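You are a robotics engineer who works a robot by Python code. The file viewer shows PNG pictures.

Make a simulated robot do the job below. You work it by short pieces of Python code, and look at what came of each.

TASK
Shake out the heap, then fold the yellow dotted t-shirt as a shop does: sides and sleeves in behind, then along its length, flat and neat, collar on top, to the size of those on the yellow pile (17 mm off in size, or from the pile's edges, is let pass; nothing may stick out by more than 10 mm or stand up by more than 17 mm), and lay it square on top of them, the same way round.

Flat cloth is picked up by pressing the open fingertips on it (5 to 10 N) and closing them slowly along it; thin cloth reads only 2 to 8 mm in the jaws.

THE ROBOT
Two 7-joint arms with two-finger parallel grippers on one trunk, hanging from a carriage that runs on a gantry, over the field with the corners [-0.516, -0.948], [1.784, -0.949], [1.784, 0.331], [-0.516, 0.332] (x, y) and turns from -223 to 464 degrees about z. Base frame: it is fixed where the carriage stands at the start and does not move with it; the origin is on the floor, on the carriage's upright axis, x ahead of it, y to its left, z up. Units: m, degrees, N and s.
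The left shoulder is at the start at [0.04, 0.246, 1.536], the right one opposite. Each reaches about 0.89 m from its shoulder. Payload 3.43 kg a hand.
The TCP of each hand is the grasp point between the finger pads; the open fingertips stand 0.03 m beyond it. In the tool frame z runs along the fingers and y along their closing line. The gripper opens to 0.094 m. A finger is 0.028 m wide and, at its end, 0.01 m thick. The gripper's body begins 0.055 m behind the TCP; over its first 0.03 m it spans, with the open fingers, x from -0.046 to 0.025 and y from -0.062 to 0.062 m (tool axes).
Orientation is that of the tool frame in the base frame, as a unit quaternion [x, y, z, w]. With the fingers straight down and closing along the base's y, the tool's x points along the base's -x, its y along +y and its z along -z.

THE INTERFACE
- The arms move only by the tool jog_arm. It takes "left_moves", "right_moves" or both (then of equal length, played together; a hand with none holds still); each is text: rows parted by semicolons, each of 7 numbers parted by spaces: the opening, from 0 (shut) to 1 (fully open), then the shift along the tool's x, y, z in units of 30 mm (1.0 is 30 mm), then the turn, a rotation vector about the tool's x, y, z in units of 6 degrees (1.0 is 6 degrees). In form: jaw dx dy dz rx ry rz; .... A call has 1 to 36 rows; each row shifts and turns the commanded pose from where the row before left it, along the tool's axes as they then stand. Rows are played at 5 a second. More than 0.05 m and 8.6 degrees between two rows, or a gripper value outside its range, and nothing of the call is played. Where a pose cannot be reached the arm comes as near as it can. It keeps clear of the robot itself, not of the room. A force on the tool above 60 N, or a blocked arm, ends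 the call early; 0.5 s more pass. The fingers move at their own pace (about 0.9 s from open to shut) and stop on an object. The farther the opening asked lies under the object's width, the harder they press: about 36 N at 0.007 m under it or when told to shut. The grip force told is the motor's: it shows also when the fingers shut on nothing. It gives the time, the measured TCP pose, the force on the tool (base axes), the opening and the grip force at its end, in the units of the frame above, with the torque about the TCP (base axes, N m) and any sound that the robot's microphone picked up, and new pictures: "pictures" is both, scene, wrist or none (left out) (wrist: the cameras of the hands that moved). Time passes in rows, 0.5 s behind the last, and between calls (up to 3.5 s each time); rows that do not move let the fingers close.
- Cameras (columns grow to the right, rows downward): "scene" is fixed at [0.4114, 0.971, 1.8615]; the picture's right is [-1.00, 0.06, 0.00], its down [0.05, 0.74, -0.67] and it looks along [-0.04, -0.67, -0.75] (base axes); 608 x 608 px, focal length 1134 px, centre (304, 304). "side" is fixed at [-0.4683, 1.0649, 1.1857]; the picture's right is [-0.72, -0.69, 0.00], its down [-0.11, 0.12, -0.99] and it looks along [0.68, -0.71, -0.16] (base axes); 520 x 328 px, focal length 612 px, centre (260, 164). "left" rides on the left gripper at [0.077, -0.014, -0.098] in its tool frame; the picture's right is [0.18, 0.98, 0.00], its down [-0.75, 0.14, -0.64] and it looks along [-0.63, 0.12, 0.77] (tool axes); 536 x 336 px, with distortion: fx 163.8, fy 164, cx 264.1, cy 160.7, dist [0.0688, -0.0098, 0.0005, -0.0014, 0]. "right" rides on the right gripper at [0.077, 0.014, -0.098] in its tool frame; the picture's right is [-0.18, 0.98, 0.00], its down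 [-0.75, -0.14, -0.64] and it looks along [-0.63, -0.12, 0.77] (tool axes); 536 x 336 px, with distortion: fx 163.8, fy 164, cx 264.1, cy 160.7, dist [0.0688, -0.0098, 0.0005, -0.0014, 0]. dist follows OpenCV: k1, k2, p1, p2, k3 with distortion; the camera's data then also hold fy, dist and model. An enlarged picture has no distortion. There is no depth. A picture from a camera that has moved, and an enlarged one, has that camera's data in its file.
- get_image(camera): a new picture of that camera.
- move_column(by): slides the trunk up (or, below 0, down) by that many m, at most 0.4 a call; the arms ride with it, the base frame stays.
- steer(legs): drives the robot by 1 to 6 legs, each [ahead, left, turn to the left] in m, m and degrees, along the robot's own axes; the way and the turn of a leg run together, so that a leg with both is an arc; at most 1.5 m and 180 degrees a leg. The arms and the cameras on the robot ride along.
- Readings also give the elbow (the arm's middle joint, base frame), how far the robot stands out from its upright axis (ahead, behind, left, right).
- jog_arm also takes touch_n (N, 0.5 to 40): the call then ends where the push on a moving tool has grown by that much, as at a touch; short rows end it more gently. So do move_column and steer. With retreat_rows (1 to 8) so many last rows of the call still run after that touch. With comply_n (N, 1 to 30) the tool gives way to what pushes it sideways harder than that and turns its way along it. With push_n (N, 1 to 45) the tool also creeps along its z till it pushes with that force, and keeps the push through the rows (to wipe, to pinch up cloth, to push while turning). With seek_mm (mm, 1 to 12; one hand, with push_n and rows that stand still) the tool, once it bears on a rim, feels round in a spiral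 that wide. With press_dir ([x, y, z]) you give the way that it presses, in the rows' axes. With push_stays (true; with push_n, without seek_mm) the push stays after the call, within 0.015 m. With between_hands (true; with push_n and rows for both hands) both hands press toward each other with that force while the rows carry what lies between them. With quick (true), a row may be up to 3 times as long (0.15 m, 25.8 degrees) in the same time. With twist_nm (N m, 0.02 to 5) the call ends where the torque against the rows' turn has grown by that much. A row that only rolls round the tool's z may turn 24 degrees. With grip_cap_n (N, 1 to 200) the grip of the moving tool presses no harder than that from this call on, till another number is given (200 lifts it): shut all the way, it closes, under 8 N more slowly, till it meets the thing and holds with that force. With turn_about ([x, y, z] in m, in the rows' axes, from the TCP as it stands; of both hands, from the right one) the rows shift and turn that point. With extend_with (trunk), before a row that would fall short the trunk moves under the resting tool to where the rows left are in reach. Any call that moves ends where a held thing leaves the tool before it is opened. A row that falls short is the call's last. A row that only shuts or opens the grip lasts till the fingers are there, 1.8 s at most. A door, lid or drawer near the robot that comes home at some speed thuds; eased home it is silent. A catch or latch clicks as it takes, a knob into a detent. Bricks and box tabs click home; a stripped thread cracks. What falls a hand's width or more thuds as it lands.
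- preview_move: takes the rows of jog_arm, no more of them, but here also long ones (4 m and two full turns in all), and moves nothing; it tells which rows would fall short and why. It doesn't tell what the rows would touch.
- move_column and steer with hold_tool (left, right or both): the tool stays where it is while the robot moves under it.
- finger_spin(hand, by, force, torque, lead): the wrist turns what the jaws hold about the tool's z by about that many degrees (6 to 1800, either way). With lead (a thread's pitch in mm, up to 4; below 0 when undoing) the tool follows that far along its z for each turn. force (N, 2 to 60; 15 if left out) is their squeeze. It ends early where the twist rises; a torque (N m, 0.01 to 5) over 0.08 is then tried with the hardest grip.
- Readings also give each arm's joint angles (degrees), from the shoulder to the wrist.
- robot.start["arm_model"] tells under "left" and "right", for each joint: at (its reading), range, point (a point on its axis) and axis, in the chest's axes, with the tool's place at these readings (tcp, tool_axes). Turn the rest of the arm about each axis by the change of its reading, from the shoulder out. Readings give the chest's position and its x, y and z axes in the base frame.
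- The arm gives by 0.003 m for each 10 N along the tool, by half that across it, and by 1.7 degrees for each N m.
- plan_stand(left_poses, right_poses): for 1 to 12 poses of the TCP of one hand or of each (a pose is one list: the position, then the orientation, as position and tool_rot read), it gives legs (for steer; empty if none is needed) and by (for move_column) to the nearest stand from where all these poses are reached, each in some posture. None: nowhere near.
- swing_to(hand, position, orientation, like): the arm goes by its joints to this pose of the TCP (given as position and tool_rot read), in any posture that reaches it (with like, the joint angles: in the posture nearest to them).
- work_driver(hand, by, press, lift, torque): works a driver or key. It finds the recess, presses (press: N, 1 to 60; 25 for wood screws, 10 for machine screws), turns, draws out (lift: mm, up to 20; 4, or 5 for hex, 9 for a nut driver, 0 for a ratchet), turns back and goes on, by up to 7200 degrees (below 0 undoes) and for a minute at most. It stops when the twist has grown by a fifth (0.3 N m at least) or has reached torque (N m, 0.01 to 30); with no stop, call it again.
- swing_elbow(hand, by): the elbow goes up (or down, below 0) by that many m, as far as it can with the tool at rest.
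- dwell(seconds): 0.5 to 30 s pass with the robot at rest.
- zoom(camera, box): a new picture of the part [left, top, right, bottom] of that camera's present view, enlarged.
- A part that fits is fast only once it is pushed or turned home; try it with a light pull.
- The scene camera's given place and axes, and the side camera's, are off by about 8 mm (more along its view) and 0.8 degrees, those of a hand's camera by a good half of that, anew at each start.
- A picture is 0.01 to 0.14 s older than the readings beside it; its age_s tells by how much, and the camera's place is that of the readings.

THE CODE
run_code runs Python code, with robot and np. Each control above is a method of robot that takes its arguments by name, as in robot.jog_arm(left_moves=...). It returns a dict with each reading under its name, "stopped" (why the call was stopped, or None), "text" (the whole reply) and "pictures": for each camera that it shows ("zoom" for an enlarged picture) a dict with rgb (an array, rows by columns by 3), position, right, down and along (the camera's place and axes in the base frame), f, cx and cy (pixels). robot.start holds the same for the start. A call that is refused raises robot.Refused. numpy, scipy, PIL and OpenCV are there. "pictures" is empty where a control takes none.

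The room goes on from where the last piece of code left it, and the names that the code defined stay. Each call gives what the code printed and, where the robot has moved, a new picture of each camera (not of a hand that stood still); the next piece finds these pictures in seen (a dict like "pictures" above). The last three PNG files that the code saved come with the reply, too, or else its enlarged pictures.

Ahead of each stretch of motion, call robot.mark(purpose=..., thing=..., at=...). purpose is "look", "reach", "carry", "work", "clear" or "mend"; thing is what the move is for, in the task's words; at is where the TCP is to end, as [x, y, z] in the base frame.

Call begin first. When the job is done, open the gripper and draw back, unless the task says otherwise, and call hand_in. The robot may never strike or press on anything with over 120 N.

Request:
begin()

```text
The code runs in /workdir/runs/start0.
t: 0.0
left_position: [0.3761, 0.5035, 1.1173]
left_tool_rot: [-0.001, 1.0, 0.0, 0.001]
left_contact_force: [0.0, 0.0, 0.0]
left_ft_torque: [0.0, 0.0, 0.0]
left_opening: 0.0941
left_finger_force: 0.0
left_joint angles: [5.1, 5.8, 35.2, 103.9, 5.1, -111.5, -40.2]
left_elbow: [0.095, 0.299, 1.204]
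right_position: [0.5331, 0.0267, 1.072]
right_tool_rot: [0.0, 1.0, 0.0, -0.001]
right_contact_force: [0.0, 0.0, 0.0]
right_ft_torque: [0.0, 0.0, 0.0]
right_opening: 0.0941
right_finger_force: 0.0
right_joint angles: [27.7, -14.4, -25.2, 64.0, -0.6, -95.1, 29.4]
right_elbow: [0.216, -0.149, 1.262]
trunk travel left (down, up): [-0.689, 0.092]
robot x, y, heading: [0.0018, 0.0015, -0.0]
stands out: [0.59, 0.09, 0.57, 0.32]
chest position: [-0.0, 0.0, 1.5358]
chest axes: [[1.0, 0.0, 0.0], [0.0, 1.0, 0.0], [0.0, 0.0, 1.0]]
at 0 s; pictures: scene, right, left, side
```

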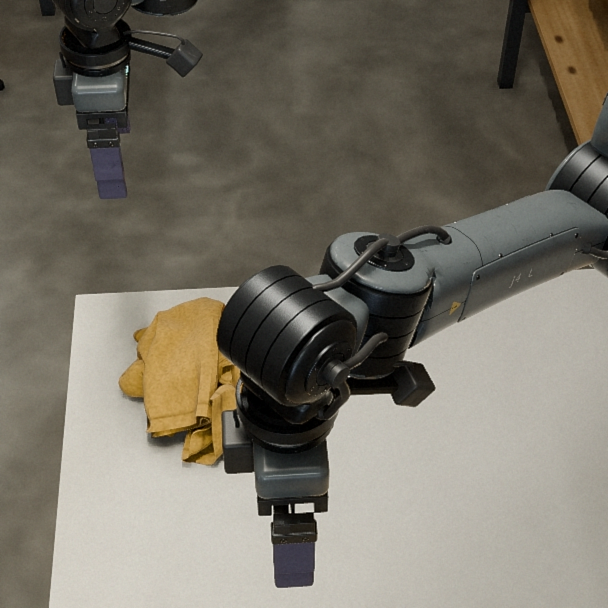

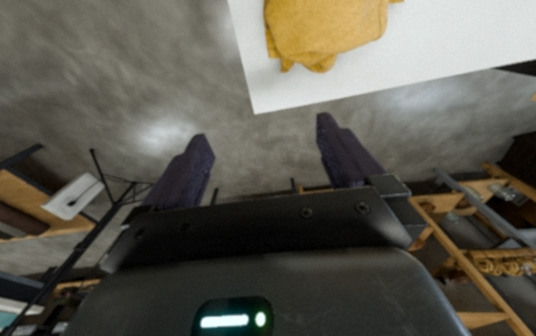

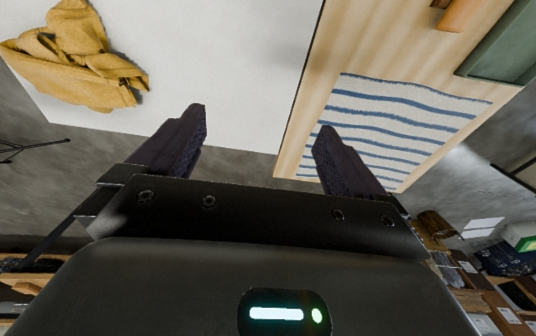

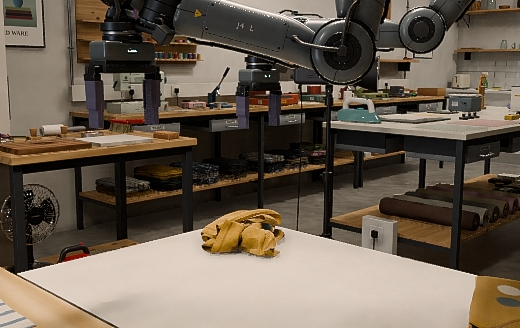

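```python
import numpy as np, cv2
from PIL import Image
s=robot.start
print({k:(v if k not in('pictures','text') else '') for k,v in s.items()})
for c,p in s['pictures'].items():
    print(c,{k:v for k,v in p.items() if k!='rgb'})
z=robot.zoom(camera='side',box=[380,220,520,328]); Image.fromarray(z['pictures']['zoom']['rgb']).save('a.png')
z=robot.zoom(camera='side',box=[170,180,320,280]); Image.fromarray(z['pictures']['zoom']['rgb']).save('b.png')
z=robot.zoom(camera='scene',box=[90,270,300,480]); Image.fromarray(z['pictures']['zoom']['rgb']).save('c.png')
print({k:v for k,v in z['pictures']['zoom'].items() if k!='rgb'})
```

```text
{'stopped': None, 'text': '', 't': 0.0, 'left_position': [0.3761, 0.5035, 1.1173], 'left_tool_rot': [-0.001, 1.0, 0.0, 0.001], 'left_contact_force': [0.0, 0.0, 0.0], 'left_ft_torque': [0.0, 0.0, 0.0], 'left_opening': 0.0941, 'left_finger_force': 0.0, 'left_joint angles': [5.1, 5.8, 35.2, 103.9, 5.1, -111.5, -40.2], 'left_elbow': [0.095, 0.299, 1.204], 'right_position': [0.5331, 0.0267, 1.072], 'right_tool_rot': [0.0, 1.0, 0.0, -0.001], 'right_contact_force': [0.0, 0.0, 0.0], 'right_ft_torque': [0.0, 0.0, 0.0], 'right_opening': 0.0941, 'right_finger_force': 0.0, 'right_joint angles': [27.7, -14.4, -25.2, 64.0, -0.6, -95.1, 29.4], 'right_elbow': [0.216, -0.149, 1.262], 'trunk travel left (down, up)': [-0.689, 0.092], 'robot x, y, heading': [0.0018, 0.0015, -0.0], 'stands out': [0.59, 0.09, 0.57, 0.32], 'chest position': [-0.0, 0.0, 1.5358], 'chest axes': [[1.0, 0.0, 0.0], [0.0, 1.0, 0.0], [0.0, 0.0, 1.0]], 'pictures': '', 'arm_model': {'left': {'at': [5.14, 5.83, 35.2, 103.9, 5.13, -111.48, -40.21], 'range': [[-66.0, 170.0], [-23.0, 147.0], [-147.0, 147.0], [2.0, 144.0], [-84.0, 84.0], [-115.0, 115.0], [-172.0, 172.0]], 'point': [[0.04, 0.1732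, 0.0], [0.04, 0.2462, 0.0], [0.0491, 0.2565, -0.1007], [0.0955, 0.2985, -0.3316], [0.3204, 0.4566, -0.2571], [0.3757, 0.5037, -0.2284], [0.3758, 0.5036, -0.2834]], 'axis': [[0.0, -1.0, 0.0], [0.996, 0.0, 0.0895], [-0.089, -0.1016, 0.9908], [0.5815, -0.813, -0.0311], [-0.2808, -0.2365, 0.9302], [0.6475, -0.7621, 0.0017], [-0.0018, 0.0007, 1.0]], 'slides': [False, False, False, False, False, False, False], 'tcp': [0.3761, 0.5035, -0.4184], 'tool_axes': [[-1.0, -0.0024, -0.0018], [-0.0024, 1.0, -0.0007], [0.0018, -0.0007, -1.0]]}, 'right': {'at': [27.75, -14.44, -25.24, 64.02, -0.58, -95.14, 29.45], 'range': [[-66.0, 170.0], [-23.0, 147.0], [-147.0, 147.0], [2.0, 144.0], [-84.0, 84.0], [-115.0, 115.0], [-172.0, 172.0]], 'point': [[0.04, -0.1732, 0.0], [0.04, -0.2462, 0.0], [0.0858, -0.2208, -0.0871], [0.2162, -0.1488, -0.2742], [0.4656, -0.0114, -0.2806], [0.5334, 0.0268, -0.2737], [0.5333, 0.0268, -0.3287]], 'axis': [[0.0, -1.0, 0.0], [-0.885, 0.0, -0.4656], [0.4508, 0.2494, -0.8571], [0.4825, -0.8759, -0.0011], [0.0763, 0.0433, -0.9961], [0.4913, -0.871, -0.0002], [-0.0017, -0.0007, -1.0]], 'slides': [False, False, False, False, False, False, False], 'tcp': [0.5331, 0.0267, -0.4637], 'tool_axes': [[-1.0, 0.0004, 0.0017], [0.0004, 1.0, -0.0007], [-0.0017, -0.0007, -1.0]]}}}
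scene {'position': array([0.4114, 0.971 , 1.8615]), 'right': array([-0.9979,  0.0646,  0.    ]), 'down': array([ 0.0481,  0.7437, -0.6667]), 'along': array([-0.043 , -0.6653, -0.7453]), 'f': 1134.5, 'cx': 304.0, 'cy': 304.0, 'age_s': 0.098}
right {'position': array([0.4567, 0.0415, 1.1703]), 'right': array([ 1.831e-01,  9.831e-01, -9.000e-04]), 'down': array([ 0.7552, -0.1401,  0.6403]), 'along': array([ 0.6293, -0.118 , -0.7682]), 'f': 163.8, 'cx': 264.1, 'cy': 160.7, 'fy': 164.0, 'dist': array([ 0.0688, -0.0098,  0.0005, -0.0014,  0.    ]), 'model': 'radial', 'age_s': 0.025}
left {'position': array([0.2985, 0.4884, 1.2153]), 'right': array([-1.878e-01,  9.823e-01, -7.000e-04]), 'down': array([0.7524, 0.1443, 0.6427]), 'along': array([ 0.6313,  0.1201, -0.7662]), 'f': 163.8, 'cx': 264.1, 'cy': 160.7, 'fy': 164.0, 'dist': array([ 0.0688, -0.0098,  0.0005, -0.0014,  0.    ]), 'model': 'radial', 'age_s': 0.022}
side {'position': array([-0.4683,  1.0649,  1.1857]), 'right': array([-0.7243, -0.6894,  0.    ]), 'down': array([-0.1101,  0.1156, -0.9872]), 'along': array([ 0.6806, -0.715 , -0.1597]), 'f': 612.1, 'cx': 260.0, 'cy': 164.0, 'age_s': 0.082}
{'position': array([0.4114, 0.971 , 1.8615]), 'right': array([-0.9979,  0.0646,  0.    ]), 'down': array([ 0.0481,  0.7437, -0.6667]), 'along': array([-0.043 , -0.6653, -0.7453]), 'f': 3284.8, 'cx': 619.6, 'cy': 98.4, 'age_s': 0.098}
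at 0 s; pictures: a.png, b.png, c.png
```

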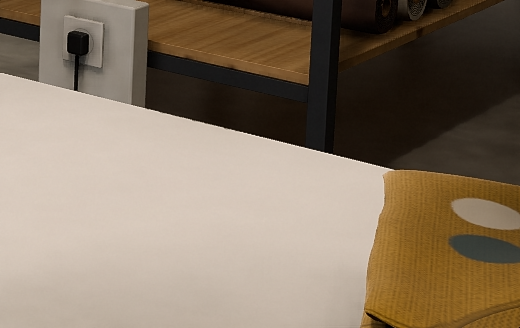

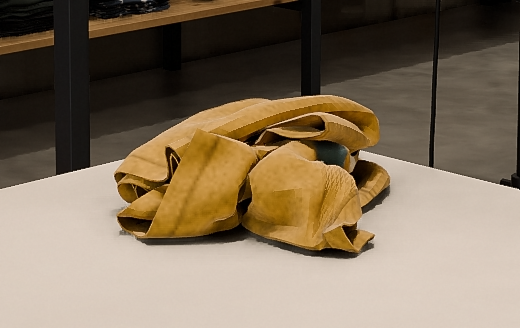

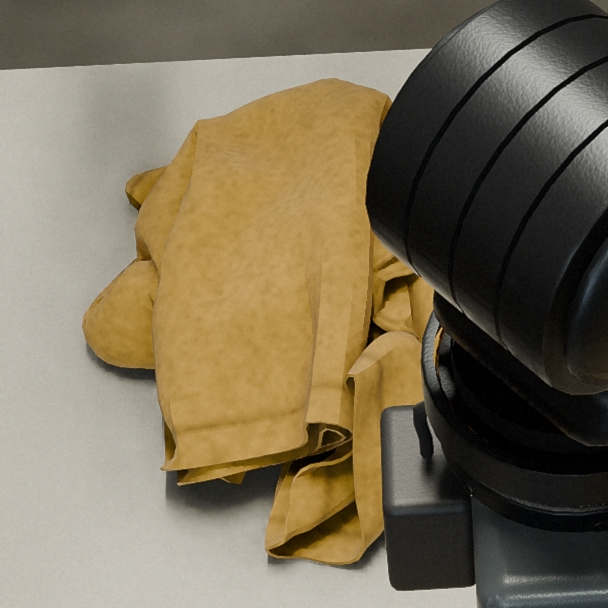

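```python
from scipy.spatial.transform import Rotation as R
def ray(p,u,v):
    if 'dist' in p:
        K=np.array([[p['f'],0,p['cx']],[0,p['fy'],p['cy']],[0,0,1]])
        x,y=cv2.undistortPointsIter(np.array([[[u,v]]],float),K,np.array(p['dist']),None,None,(3,100,1e-9))[0,0]
    else:
        x=(u-p['cx'])/p['f'];y=(v-p['cy'])/p['f']
    d=x*np.array(p['right'])+y*np.array(p['down'])+np.array(p['along'])
    return np.array(p['position']),d/np.linalg.norm(d)
def onz(p,u,v,z):
    o,d=ray(p,u,v); return o+d*(z-o[2])/d[2]
def tri(*obs):
    A=np.zeros((3,3));b=np.zeros(3);rs=[ray(*o) for o in obs]
    for o,d in rs:
        M=np.eye(3)-np.outer(d,d);A+=M;b+=M@o
    X=np.linalg.solve(A,b)
    return X,[round(float(np.linalg.norm(np.cross(X-o,d))),4) for o,d in rs]
def proj(p,X):
    X=np.asarray(X,float);D=X-np.array(p['position'])
    zc=D@np.array(p['along']);x=D@np.array(p['right'])/zc;y=D@np.array(p['down'])/zc
    if 'dist' in p:
        k1,k2,p1,p2,k3=p['dist'];r2=x*x+y*y;f=1+k1*r2+k2*r2*r2+k3*r2**3
        xd=x*f+2*p1*x*y+p2*(r2+2*x*x);yd=y*f+p1*(r2+2*y*y)+2*p2*x*y
        bad=(r2>5.5)|(zc<=0)
        u=np.where(bad,-1e4,p['f']*xd+p['cx']);v=np.where(bad,-1e4,p['fy']*yd+p['cy'])
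    else:
        u=np.where(zc<=0,-1e4,p['f']*x+p['cx']);v=np.where(zc<=0,-1e4,p['f']*y+p['cy'])
    return np.stack([u,v],-1)
P0=s['pictures']
print(tri((P0['scene'],76,294),(P0['right'],253.5,113.5),(P0['left'],49,122)))
print(tri((P0['scene'],76,294),(P0['right'],253.5,113.5)))
for c in P0: Image.fromarray(P0[c]['rgb']).resize((P0[c]['rgb'].shape[1]*2,P0[c]['rgb'].shape[0]*2),Image.LANCZOS).save(f's_{c}.png')
```

```text
(array([ 0.6260352 , -0.01883314,  0.79165325]), [0.0125, 0.0096, 0.0065])
(array([ 0.62979203, -0.01856283,  0.7861302 ]), [0.0104, 0.0104])
at 0 s; pictures: s_right.png, s_left.png, s_side.png
```

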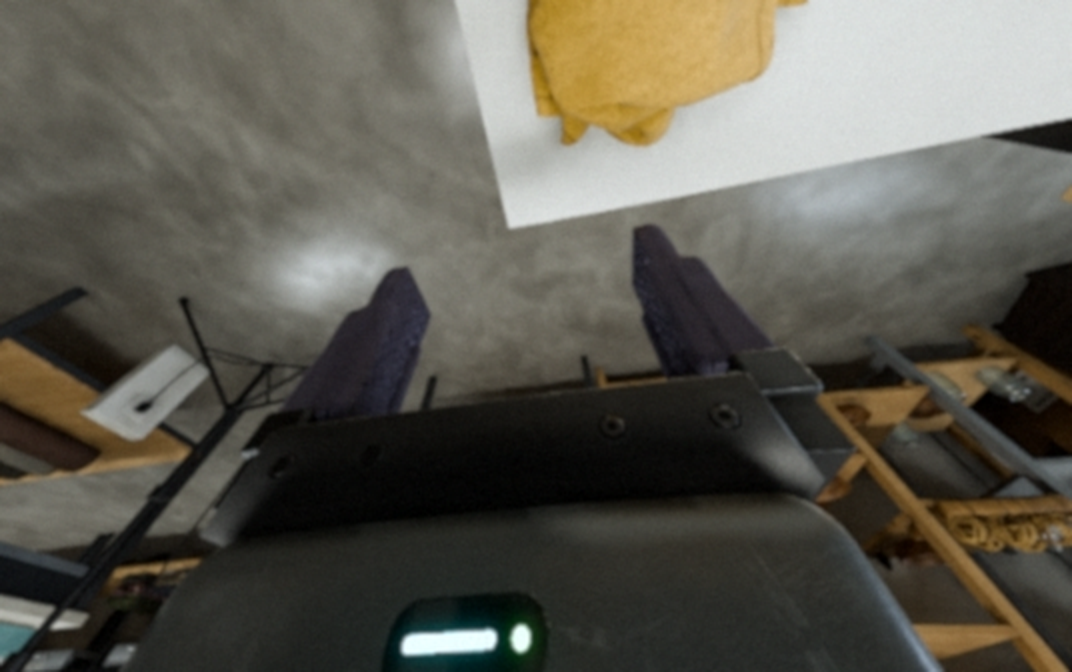

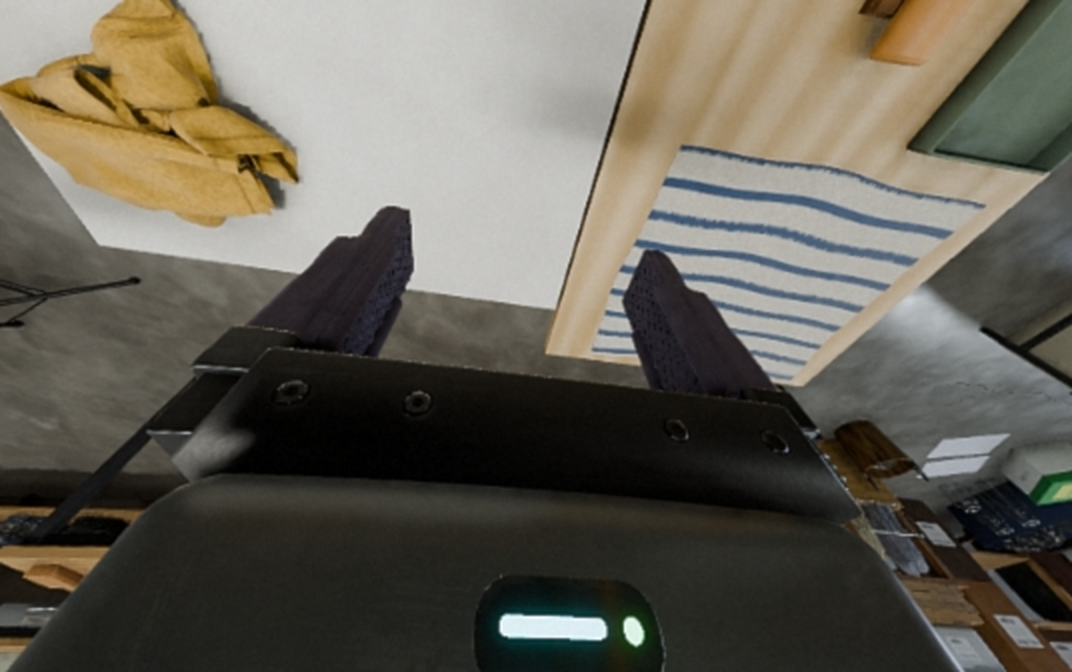

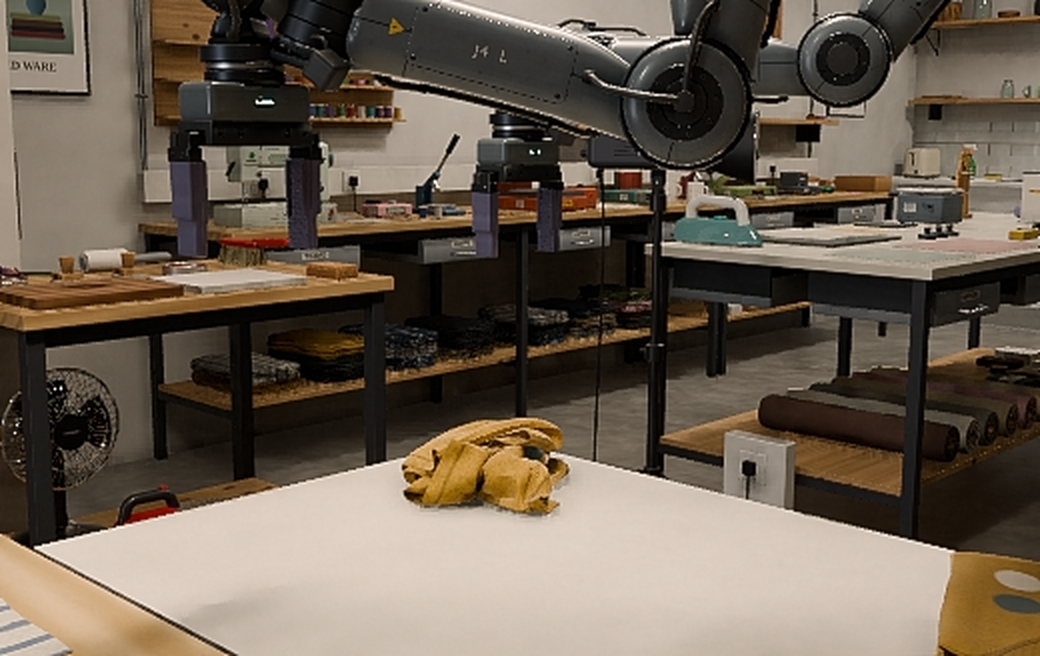

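```python
def ortho(p,z,x0=-0.6,x1=0.8,y0=-0.2,y1=0.9,res=0.002,grid=0.1):
    # picture: right = +x, up = +y
    xs=np.arange(x0,x1,res);ys=np.arange(y1,y0,-res)
    X,Y=np.meshgrid(xs,ys);uv=proj(p,np.stack([X,Y,np.full_like(X,z)],-1)).astype(np.float32)
    im=cv2.remap(np.ascontiguousarray(p['rgb']),uv[...,0],uv[...,1],cv2.INTER_CUBIC)
    if grid:
        ov=im.copy()
        for gx in np.arange(np.ceil(x0/grid)*grid,x1,grid):
            c=int(round((gx-x0)/res));cv2.line(ov,(c,0),(c,im.shape[0]),(0,200,255),1)
        for gy in np.arange(np.ceil(y0/grid)*grid,y1,grid):
            r=int(round((y1-gy)/res));cv2.line(ov,(0,r),(im.shape[1],r),(0,200,255),1)
        im=cv2.addWeighted(ov,0.35,im,0.65,0)
        for gx in np.arange(np.ceil(x0/grid)*grid,x1,grid):
            c=int(round((gx-x0)/res));cv2.putText(im,f'{gx:.2f}',(c+2,12),0,0.38,(255,0,0),1)
        for gy in np.arange(np.ceil(y0/grid)*grid,y1,grid):
            r=int(round((y1-gy)/res));cv2.putText(im,f'{gy:.2f}',(2,r-2),0,0.38,(255,0,0),1)
    return im
def save(im,n): Image.fromarray(im).save(n)
save(ortho(P0['scene'],0.79),'a.png');save(ortho(P0['side'],0.79),'b.png');save(ortho(P0['left'],0.79),'c.png')
```

```text
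at 0 s; pictures: a.png, b.png, c.png
```

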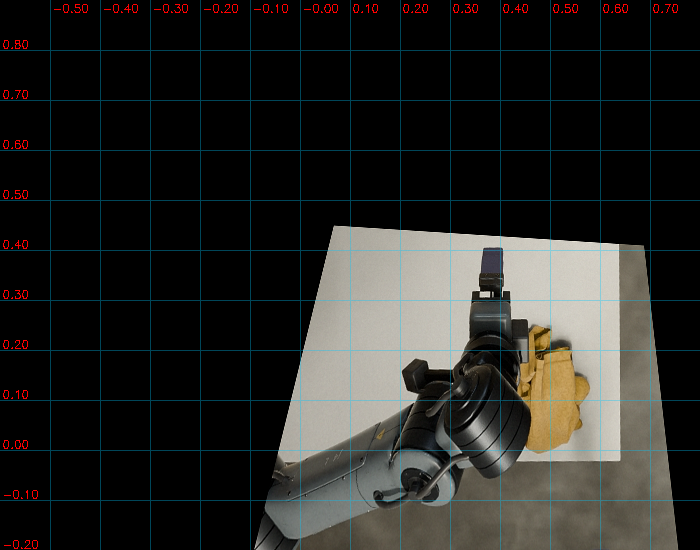

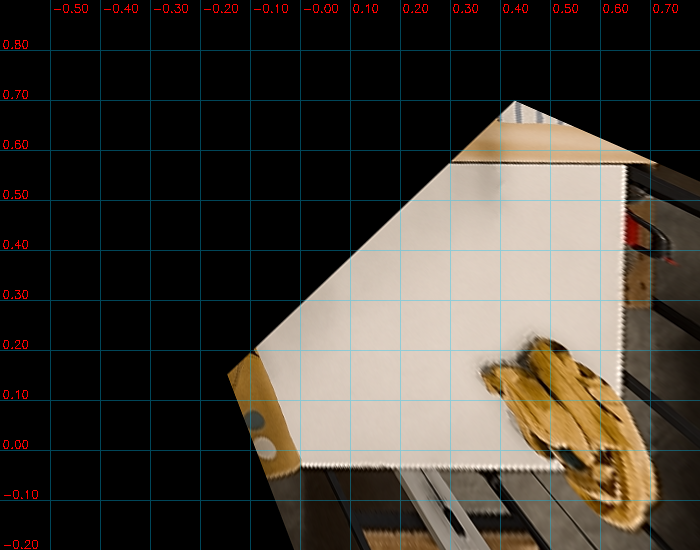

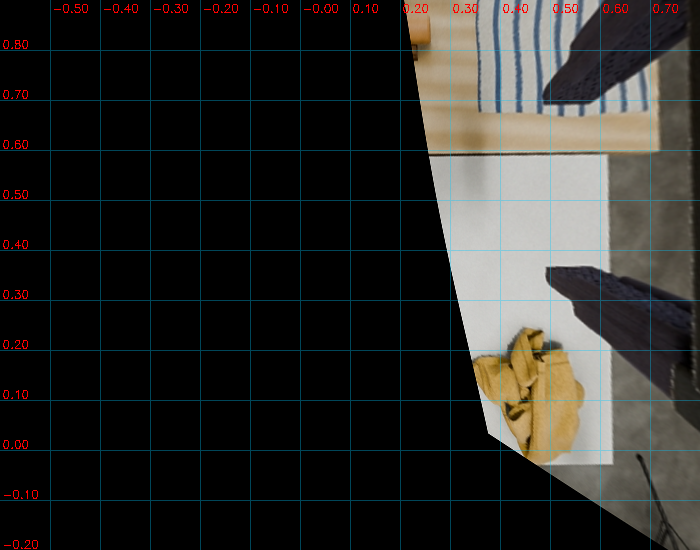

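```python
print('socket',tri((P0['side'],374,234),(P0['right'],73,202)))
print('pole base R',onz(P0['right'],114,204,0.0),onz(P0['right'],133,184,0.0))
print('pole side',ray(P0['side'],327,200))
for c,uv in [('scene',(507,85))]: print(onz(P0[c],*uv,0))
z=robot.zoom(camera='left',box=[0,0,170,130]); save(z['pictures']['zoom']['rgb'],'a.png');ZL0=z['pictures']['zoom']
print({k:v for k,v in ZL0.items() if k!='rgb'},ZL0['rgb'].shape)
z=robot.zoom(camera='right',box=[240,0,420,113]); save(z['pictures']['zoom']['rgb'],'b.png');ZR0=z['pictures']['zoom']
z=robot.zoom(camera='scene',box=[135,380,240,485]); save(z['pictures']['zoom']['rgb'],'c.png')
```

```text
socket (array([ 1.36282177, -1.78155817,  0.24879625]), [0.0032, 0.0032])
pole base R [ 1.72763228 -1.90179998  0.        ] [ 1.47429195 -1.49383819  0.        ]
pole side (array([-0.4683,  1.0649,  1.1857]), array([ 0.59031956, -0.77770266, -0.21610506]))
[-0.28550566 -1.43602563  0.        ]
{'position': array([0.2985, 0.4884, 1.2153]), 'right': array([-1.878e-01,  9.823e-01, -7.000e-04]), 'down': array([0.7524, 0.1443, 0.6427]), 'along': array([ 0.6313,  0.1201, -0.7662]), 'f': 442.8, 'cx': 708.8, 'cy': 407.1, 'age_s': 0.022} (332, 536, 3)
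at 0 s; pictures: a.png, b.png, c.png
```

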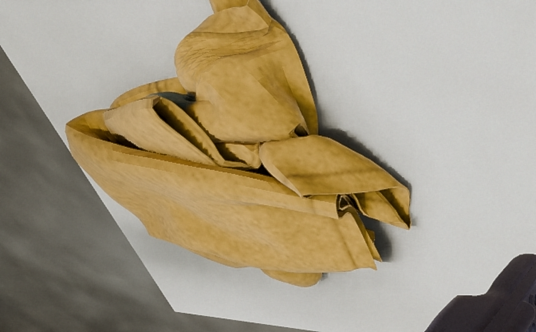

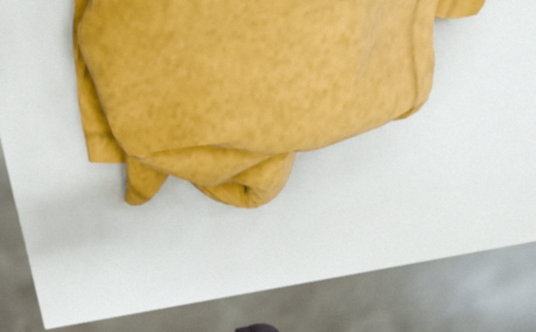

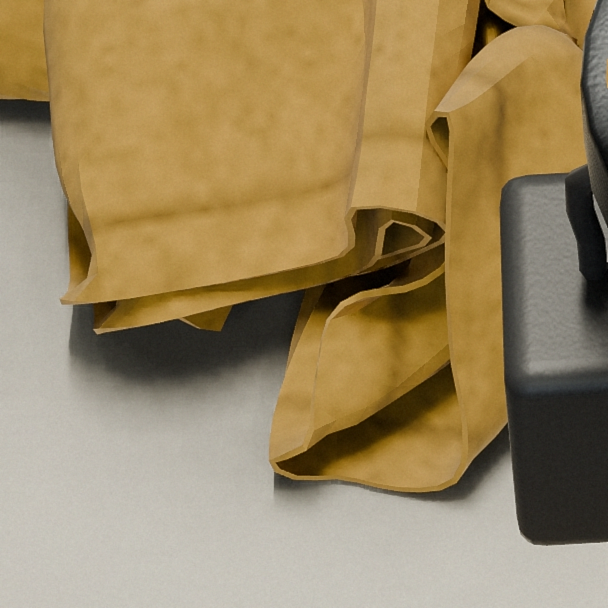

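```python
st=dict(s)
def upd(r):
    for k,v in r.items():
        if k not in('pictures','text'): st[k]=v
    return r
def brief(r=None):
    r=r or st
    print('stopped',r.get('stopped'),'t',r.get('t'))
    for h in('left','right'):
        if h+'_position' in r: print(h,r[h+'_position'],r[h+'_tool_rot'],'F',r.get(h+'_contact_force'),'open',r.get(h+'_opening'),r.get(h+'_finger_force'),'q',r.get(h+'_joint angles'))
    print('base',r.get('robot x, y, heading'),'chest',r.get('chest position'))
def leg_to(x,y,hd):
    bx,by,bh=st['robot x, y, heading'];th=np.radians(hd-bh);c,s_=np.cos(np.radians(bh)),np.sin(np.radians(bh))
    d=np.array([[c,s_],[-s_,c]])@np.array([x-bx,y-by])
    if abs(th)>1e-3:
        k=th/2/np.tan(th/2);d=np.array([[k,th/2],[-th/2,k]])@d
    return [float(d[0]),float(d[1]),float(hd-bh)]
L=leg_to(0.30,-0.28,90);print(L)
robot.mark(purpose='reach',thing='the heap (stand at the long side of the table)',at=[0.273,0.253,1.072])
r=upd(robot.steer(legs=[L]));print(r['text'])
```

```text
[0.013116149328737376, -0.4552953153215008, 90.0]
t: 4.2
left_position: [-0.2088, 0.0909, 1.1175]
left_tool_rot: [0.712, -0.702, -0.001, -0.001]
left_contact_force: [-1.1, 1.6, -0.3]
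left_ft_torque: [-0.01, -0.21, 0.05]
left_opening: 0.0941
left_finger_force: 0.1
left_joint angles: [5.1, 5.8, 35.2, 103.9, 5.1, -111.5, -40.2]
left_elbow: [-0.0, -0.187, 1.204]
right_position: [0.2661, 0.2535, 1.0722]
right_tool_rot: [0.711, -0.703, 0.001, 0.001]
right_contact_force: [1.3, -1.0, 0.4]
right_ft_torque: [0.11, 0.24, 0.09]
right_opening: 0.0941
right_finger_force: 0.1
right_joint angles: [27.8, -14.4, -25.3, 64.0, -0.6, -95.1, 29.5]
right_elbow: [0.446, -0.061, 1.262]
trunk travel left (down, up): [-0.689, 0.092]
robot x, y, heading: [0.3014, -0.2807, 90.8]
stands out: [0.59, 0.09, 0.57, 0.32]
chest position: [0.2992, -0.2793, 1.5358]
chest axes: [[-0.0117, 0.9999, 0.0002], [-0.9999, -0.0117, 0.0001], [0.0001, -0.0001, 1.0]]
cut short: leg 1
at 4 s; pictures: scene, right, left, side
```

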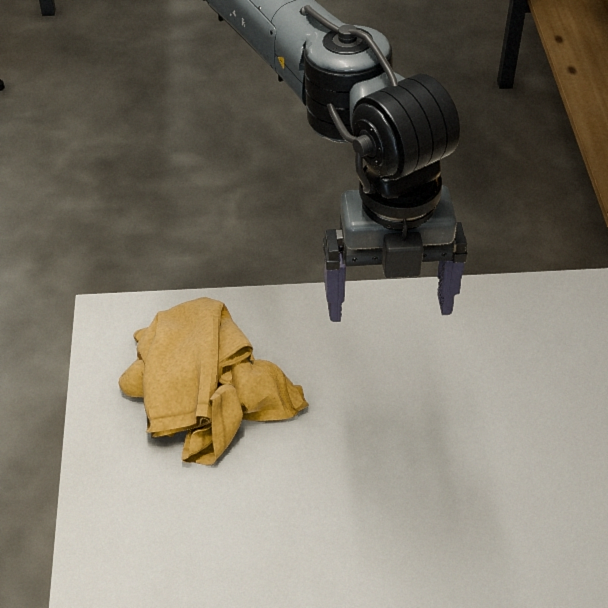

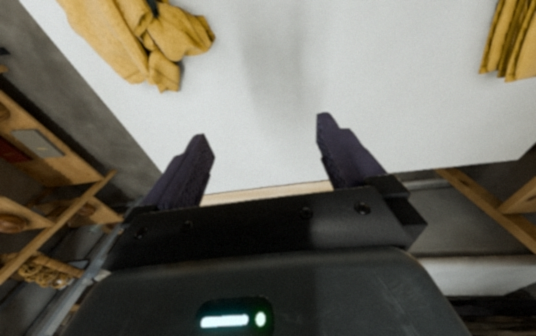

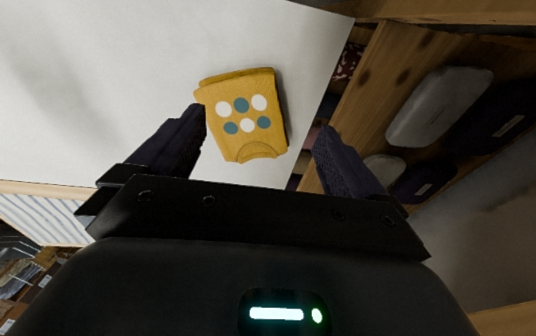

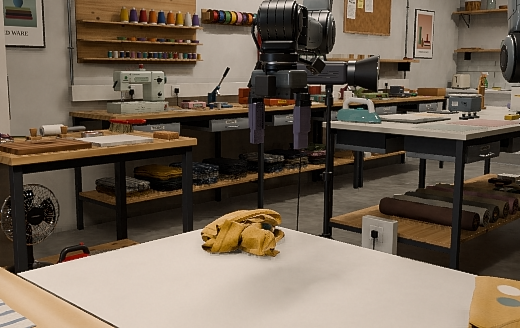

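```python
P1={k:dict(v) for k,v in seen.items()}
def zoom(cam,box,name=None):
    p=robot.zoom(camera=cam,box=[int(b) for b in box])['pictures']['zoom']
    if name: save(p['rgb'],name)
    return p
ZLp=zoom('left',[150,55,330,175],'a.png')
ZRp=zoom('right',[430,0,536,100],'b.png')
ZSp=zoom('side',[440,265,520,328],'c.png')
print(ZLp['rgb'].shape,ZRp['rgb'].shape)
```

```text
(332, 536, 3) (332, 536, 3)
at 4 s; pictures: a.png, b.png, c.png
```

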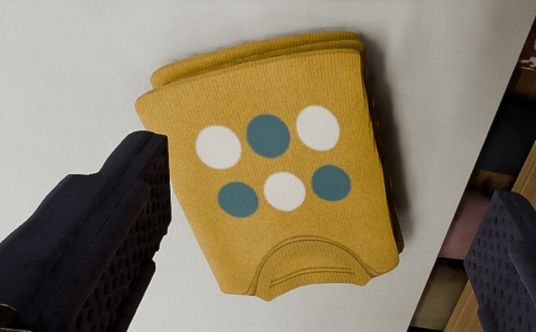

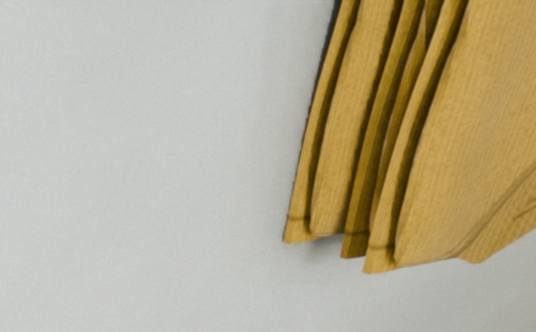

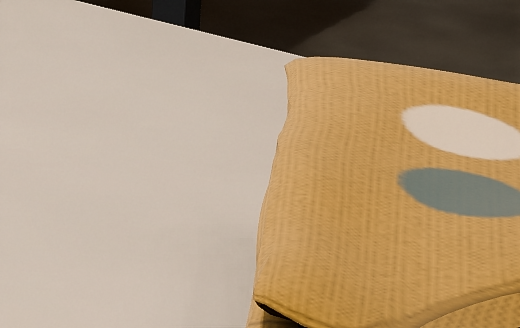

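```python
print('corner',tri((ZLp,222,292),(ZRp,397,266)),tri((ZLp,222,292),(ZSp,257,302)),tri((ZLp,222,292),(ZRp,397,266),(ZSp,257,302)))
print('collar tip',tri((ZLp,268,301),(ZRp,475,263)))
print('white',tri((ZLp,218,147),(ZSp,466,132)),'teal',tri((ZLp,237.5,199.5),(ZSp,466,192)))
print('fold corner',tri((ZLp,136,99),(ZSp,287,66)))
save(ortho(ZLp,0.84,-0.35,0.05,-0.02,0.38,0.0005,0.05),'a.png')
save(ortho(P1['left'],0.79,-0.6,0.8,-0.2,0.9),'b.png')
save(ortho(P1['right'],0.79,-0.6,0.8,-0.2,0.9),'c.png')
```

```text
corner (array([-0.14489549,  0.33573364,  0.85386633]), [0.0007, 0.0007]) (array([-0.14603801,  0.33298456,  0.85521609]), [0.0011, 0.0011]) (array([-0.14576658,  0.33475136,  0.8547123 ]), [0.001, 0.0017, 0.0021])
collar tip (array([-0.19221065,  0.34439044,  0.84728806]), [0.0007, 0.0007])
white (array([-0.13618099,  0.17947463,  0.85505268]), [0.002, 0.002]) teal (array([-0.15440676,  0.22419182,  0.8548413 ]), [0.0015, 0.0015])
fold corner (array([-0.07277823,  0.15504588,  0.85267776]), [0.0014, 0.0014])
at 4 s; pictures: a.png, b.png, c.png
```

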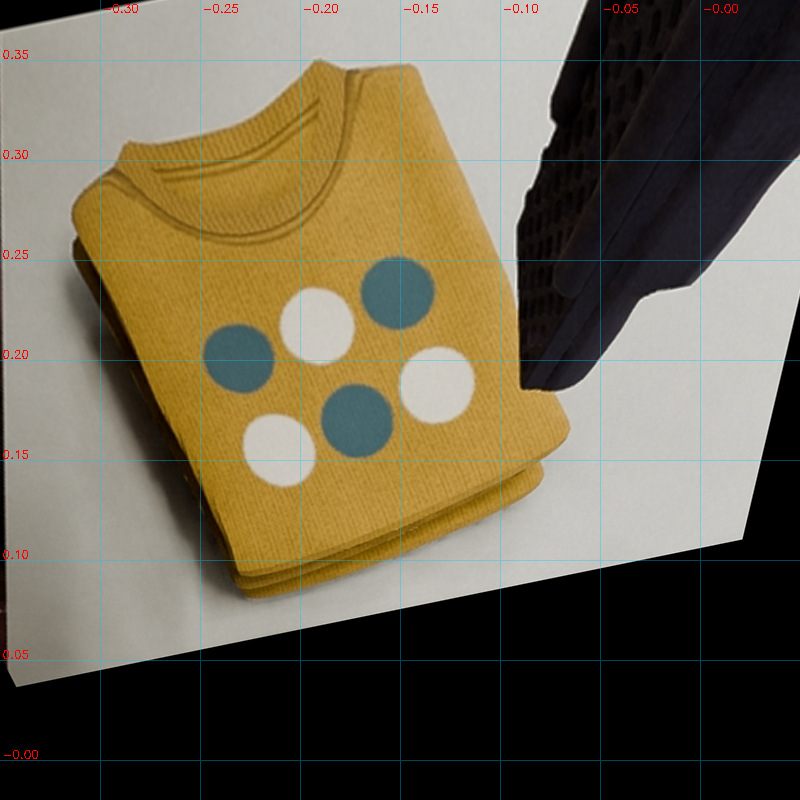

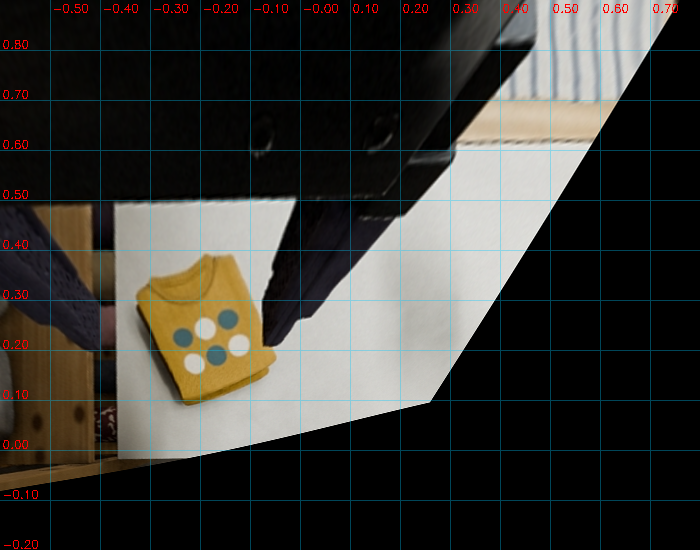

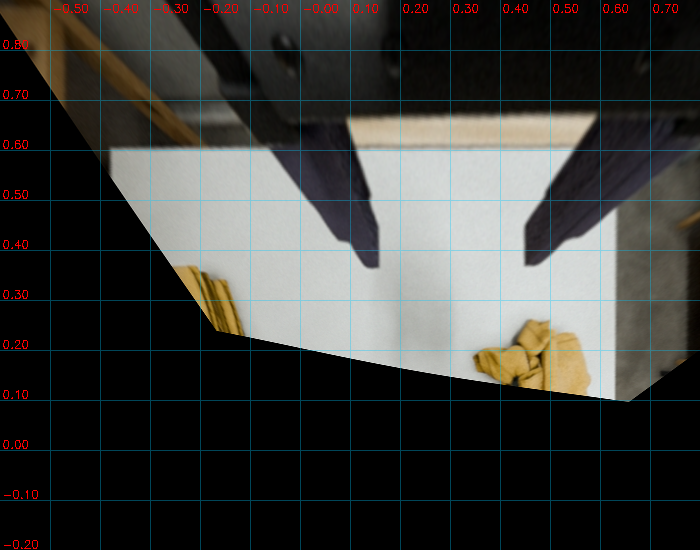

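```python
save(ortho(ZLp,0.854,-0.35,0.0,0.03,0.38,0.0005,0.05),'a.png')
ZS=zoom('scene',[110,280,320,490],'b.png')
ZR=zoom('right',[50,0,230,110],'c.png')
```

```text
at 4 s; pictures: a.png, b.png, c.png
```

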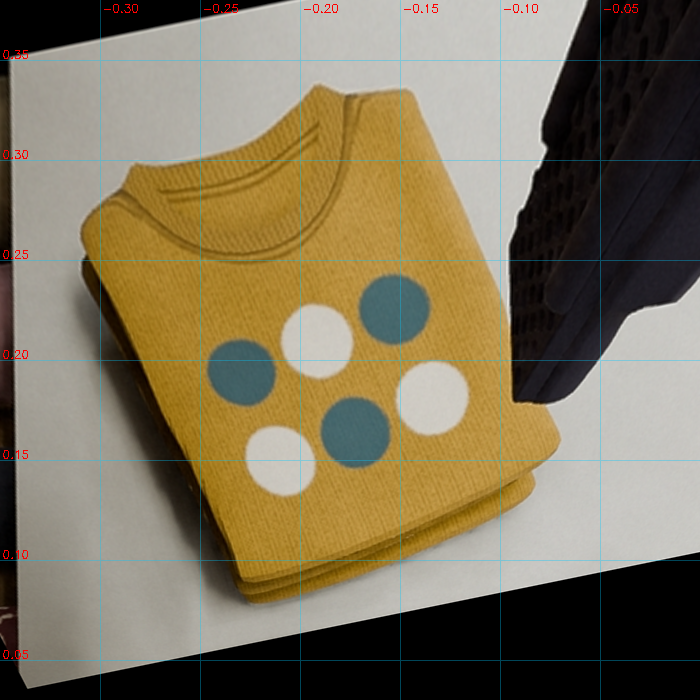

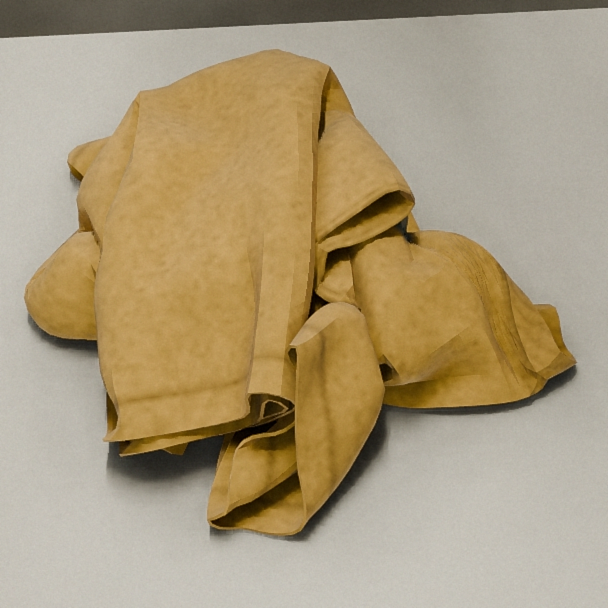

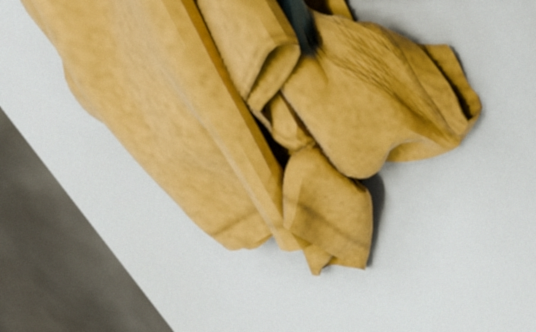

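```python
Za=zoom('scene',[135,370,240,475],'a.png')
Zb=zoom('scene',[210,320,315,425],'b.png')
Zc=zoom('side',[195,200,290,262],'c.png')
print('hem corner top',tri((ZS,105,441),(ZL0,377,268)))
print('hem corner 2',tri((ZS,120,456),(ZL0,381,260)))
print('sleeve tip',tri((ZS,209,522),(ZL0,410,228)),tri((ZS,209,522),(ZR,316,276)),tri((ZL0,410,228),(ZR,316,276)))
print('hem corner via R',tri((ZS,105,441),(ZR,233,250)),tri((ZL0,377,268),(ZR,233,250)))
print('collar tip',tri((ZS,576,363),(ZR,482,110)))
```

```text
hem corner top (array([0.54646849, 0.18284972, 0.76683578]), [0.0008, 0.0008])
hem corner 2 (array([0.54138339, 0.18348934, 0.75740074]), [0.0012, 0.0012])
sleeve tip (array([0.50535826, 0.21401737, 0.74828277]), [0.0006, 0.0006]) (array([0.49513221, 0.25667154, 0.80438067]), [0.0069, 0.0069]) (array([0.4753217 , 0.25596714, 0.82042144]), [0.002, 0.002])
hem corner via R (array([0.53323559, 0.22788253, 0.81743129]), [0.0089, 0.0089]) (array([0.50882761, 0.2290468 , 0.83616188]), [0.0004, 0.0004])
collar tip (array([0.34830474, 0.18687577, 0.80231503]), [0.0071, 0.0071])
at 4 s; pictures: a.png, b.png, c.png
```

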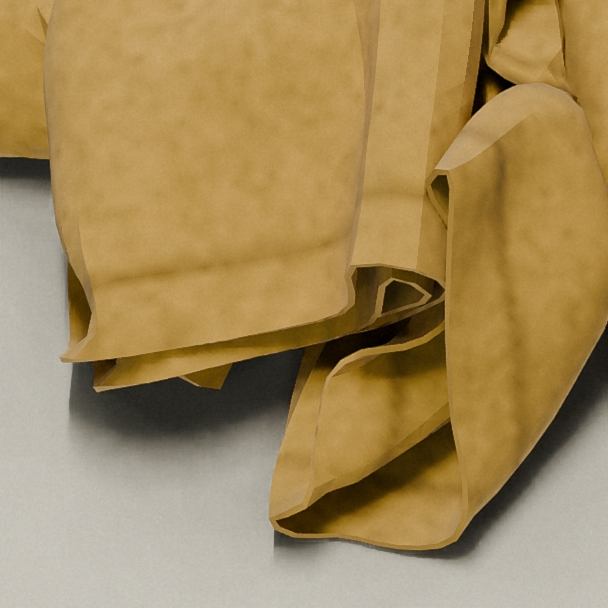

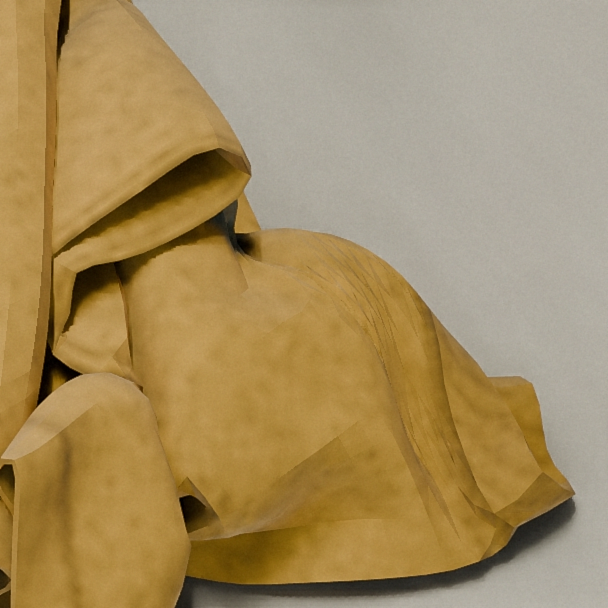

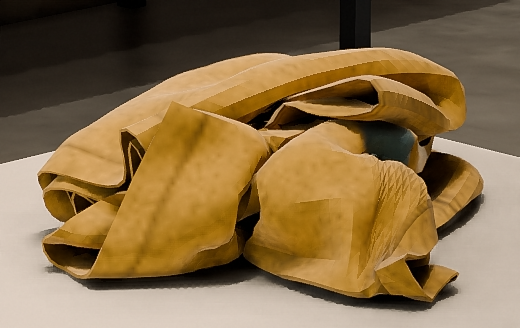

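```python
Zf1=zoom('scene',[315,215,475,335]);Zf2=zoom('side',[240,90,325,155])
def fpts(pos,quat,op):
    Rm=R.from_quat(quat).as_matrix();out={}
    for sy in(-1,1):
        for sx in(-1,1):
            for k,dy in(('i',0),('o',0.01)):
                out[(sy,sx,k)]=np.array(pos)+Rm@np.array([sx*0.014,sy*(op/2+dy),0.03])
    return out
def draw(p,pts,sc=1.0,col=(255,0,0)):
    im=cv2.resize(p['rgb'],None,fx=sc,fy=sc,interpolation=cv2.INTER_CUBIC)
    for X in pts:
        u,v=proj(p,X);cv2.circle(im,(int(round((u+.5)*sc-.5)),int(round((v+.5)*sc-.5))),2,col,-1)
    return im
F1=fpts(st['right_position'],st['right_tool_rot'],0.0941)
save(draw(Zf1,F1.values(),1.5),'a.png');save(draw(Zf2,F1.values(),2),'b.png')
F0=list(fpts(s['left_position'],s['left_tool_rot'],0.0941).values())+list(fpts(s['right_position'],s['right_tool_rot'],0.0941).values())
save(draw(P0['scene'],F0,2),'c.png')
for k,X in F1.items(): print(k,np.round(proj(Zf1,X)*1.5,1),np.round(proj(Zf2,X)*2,1))
```

```text
(-1, -1, 'i') [252.6 732.8] [202.5 546.6]
(-1, -1, 'o') [193.2 736.2] [163.1 541.9]
(-1, 1, 'i') [234.8 608.4] [307.1 532.1]
(-1, 1, 'o') [176.4 611.7] [267.7 527.5]
(1, -1, 'i') [809.3 700.6] [598.1 594.2]
(1, -1, 'o') [868.1 697.2] [642.9 599.6]
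(1, 1, 'i') [782.2 577.3] [701.3 578. ]
(1, 1, 'o') [840.1 574.1] [746.  583.2]
at 4 s; pictures: a.png, b.png, c.png
```

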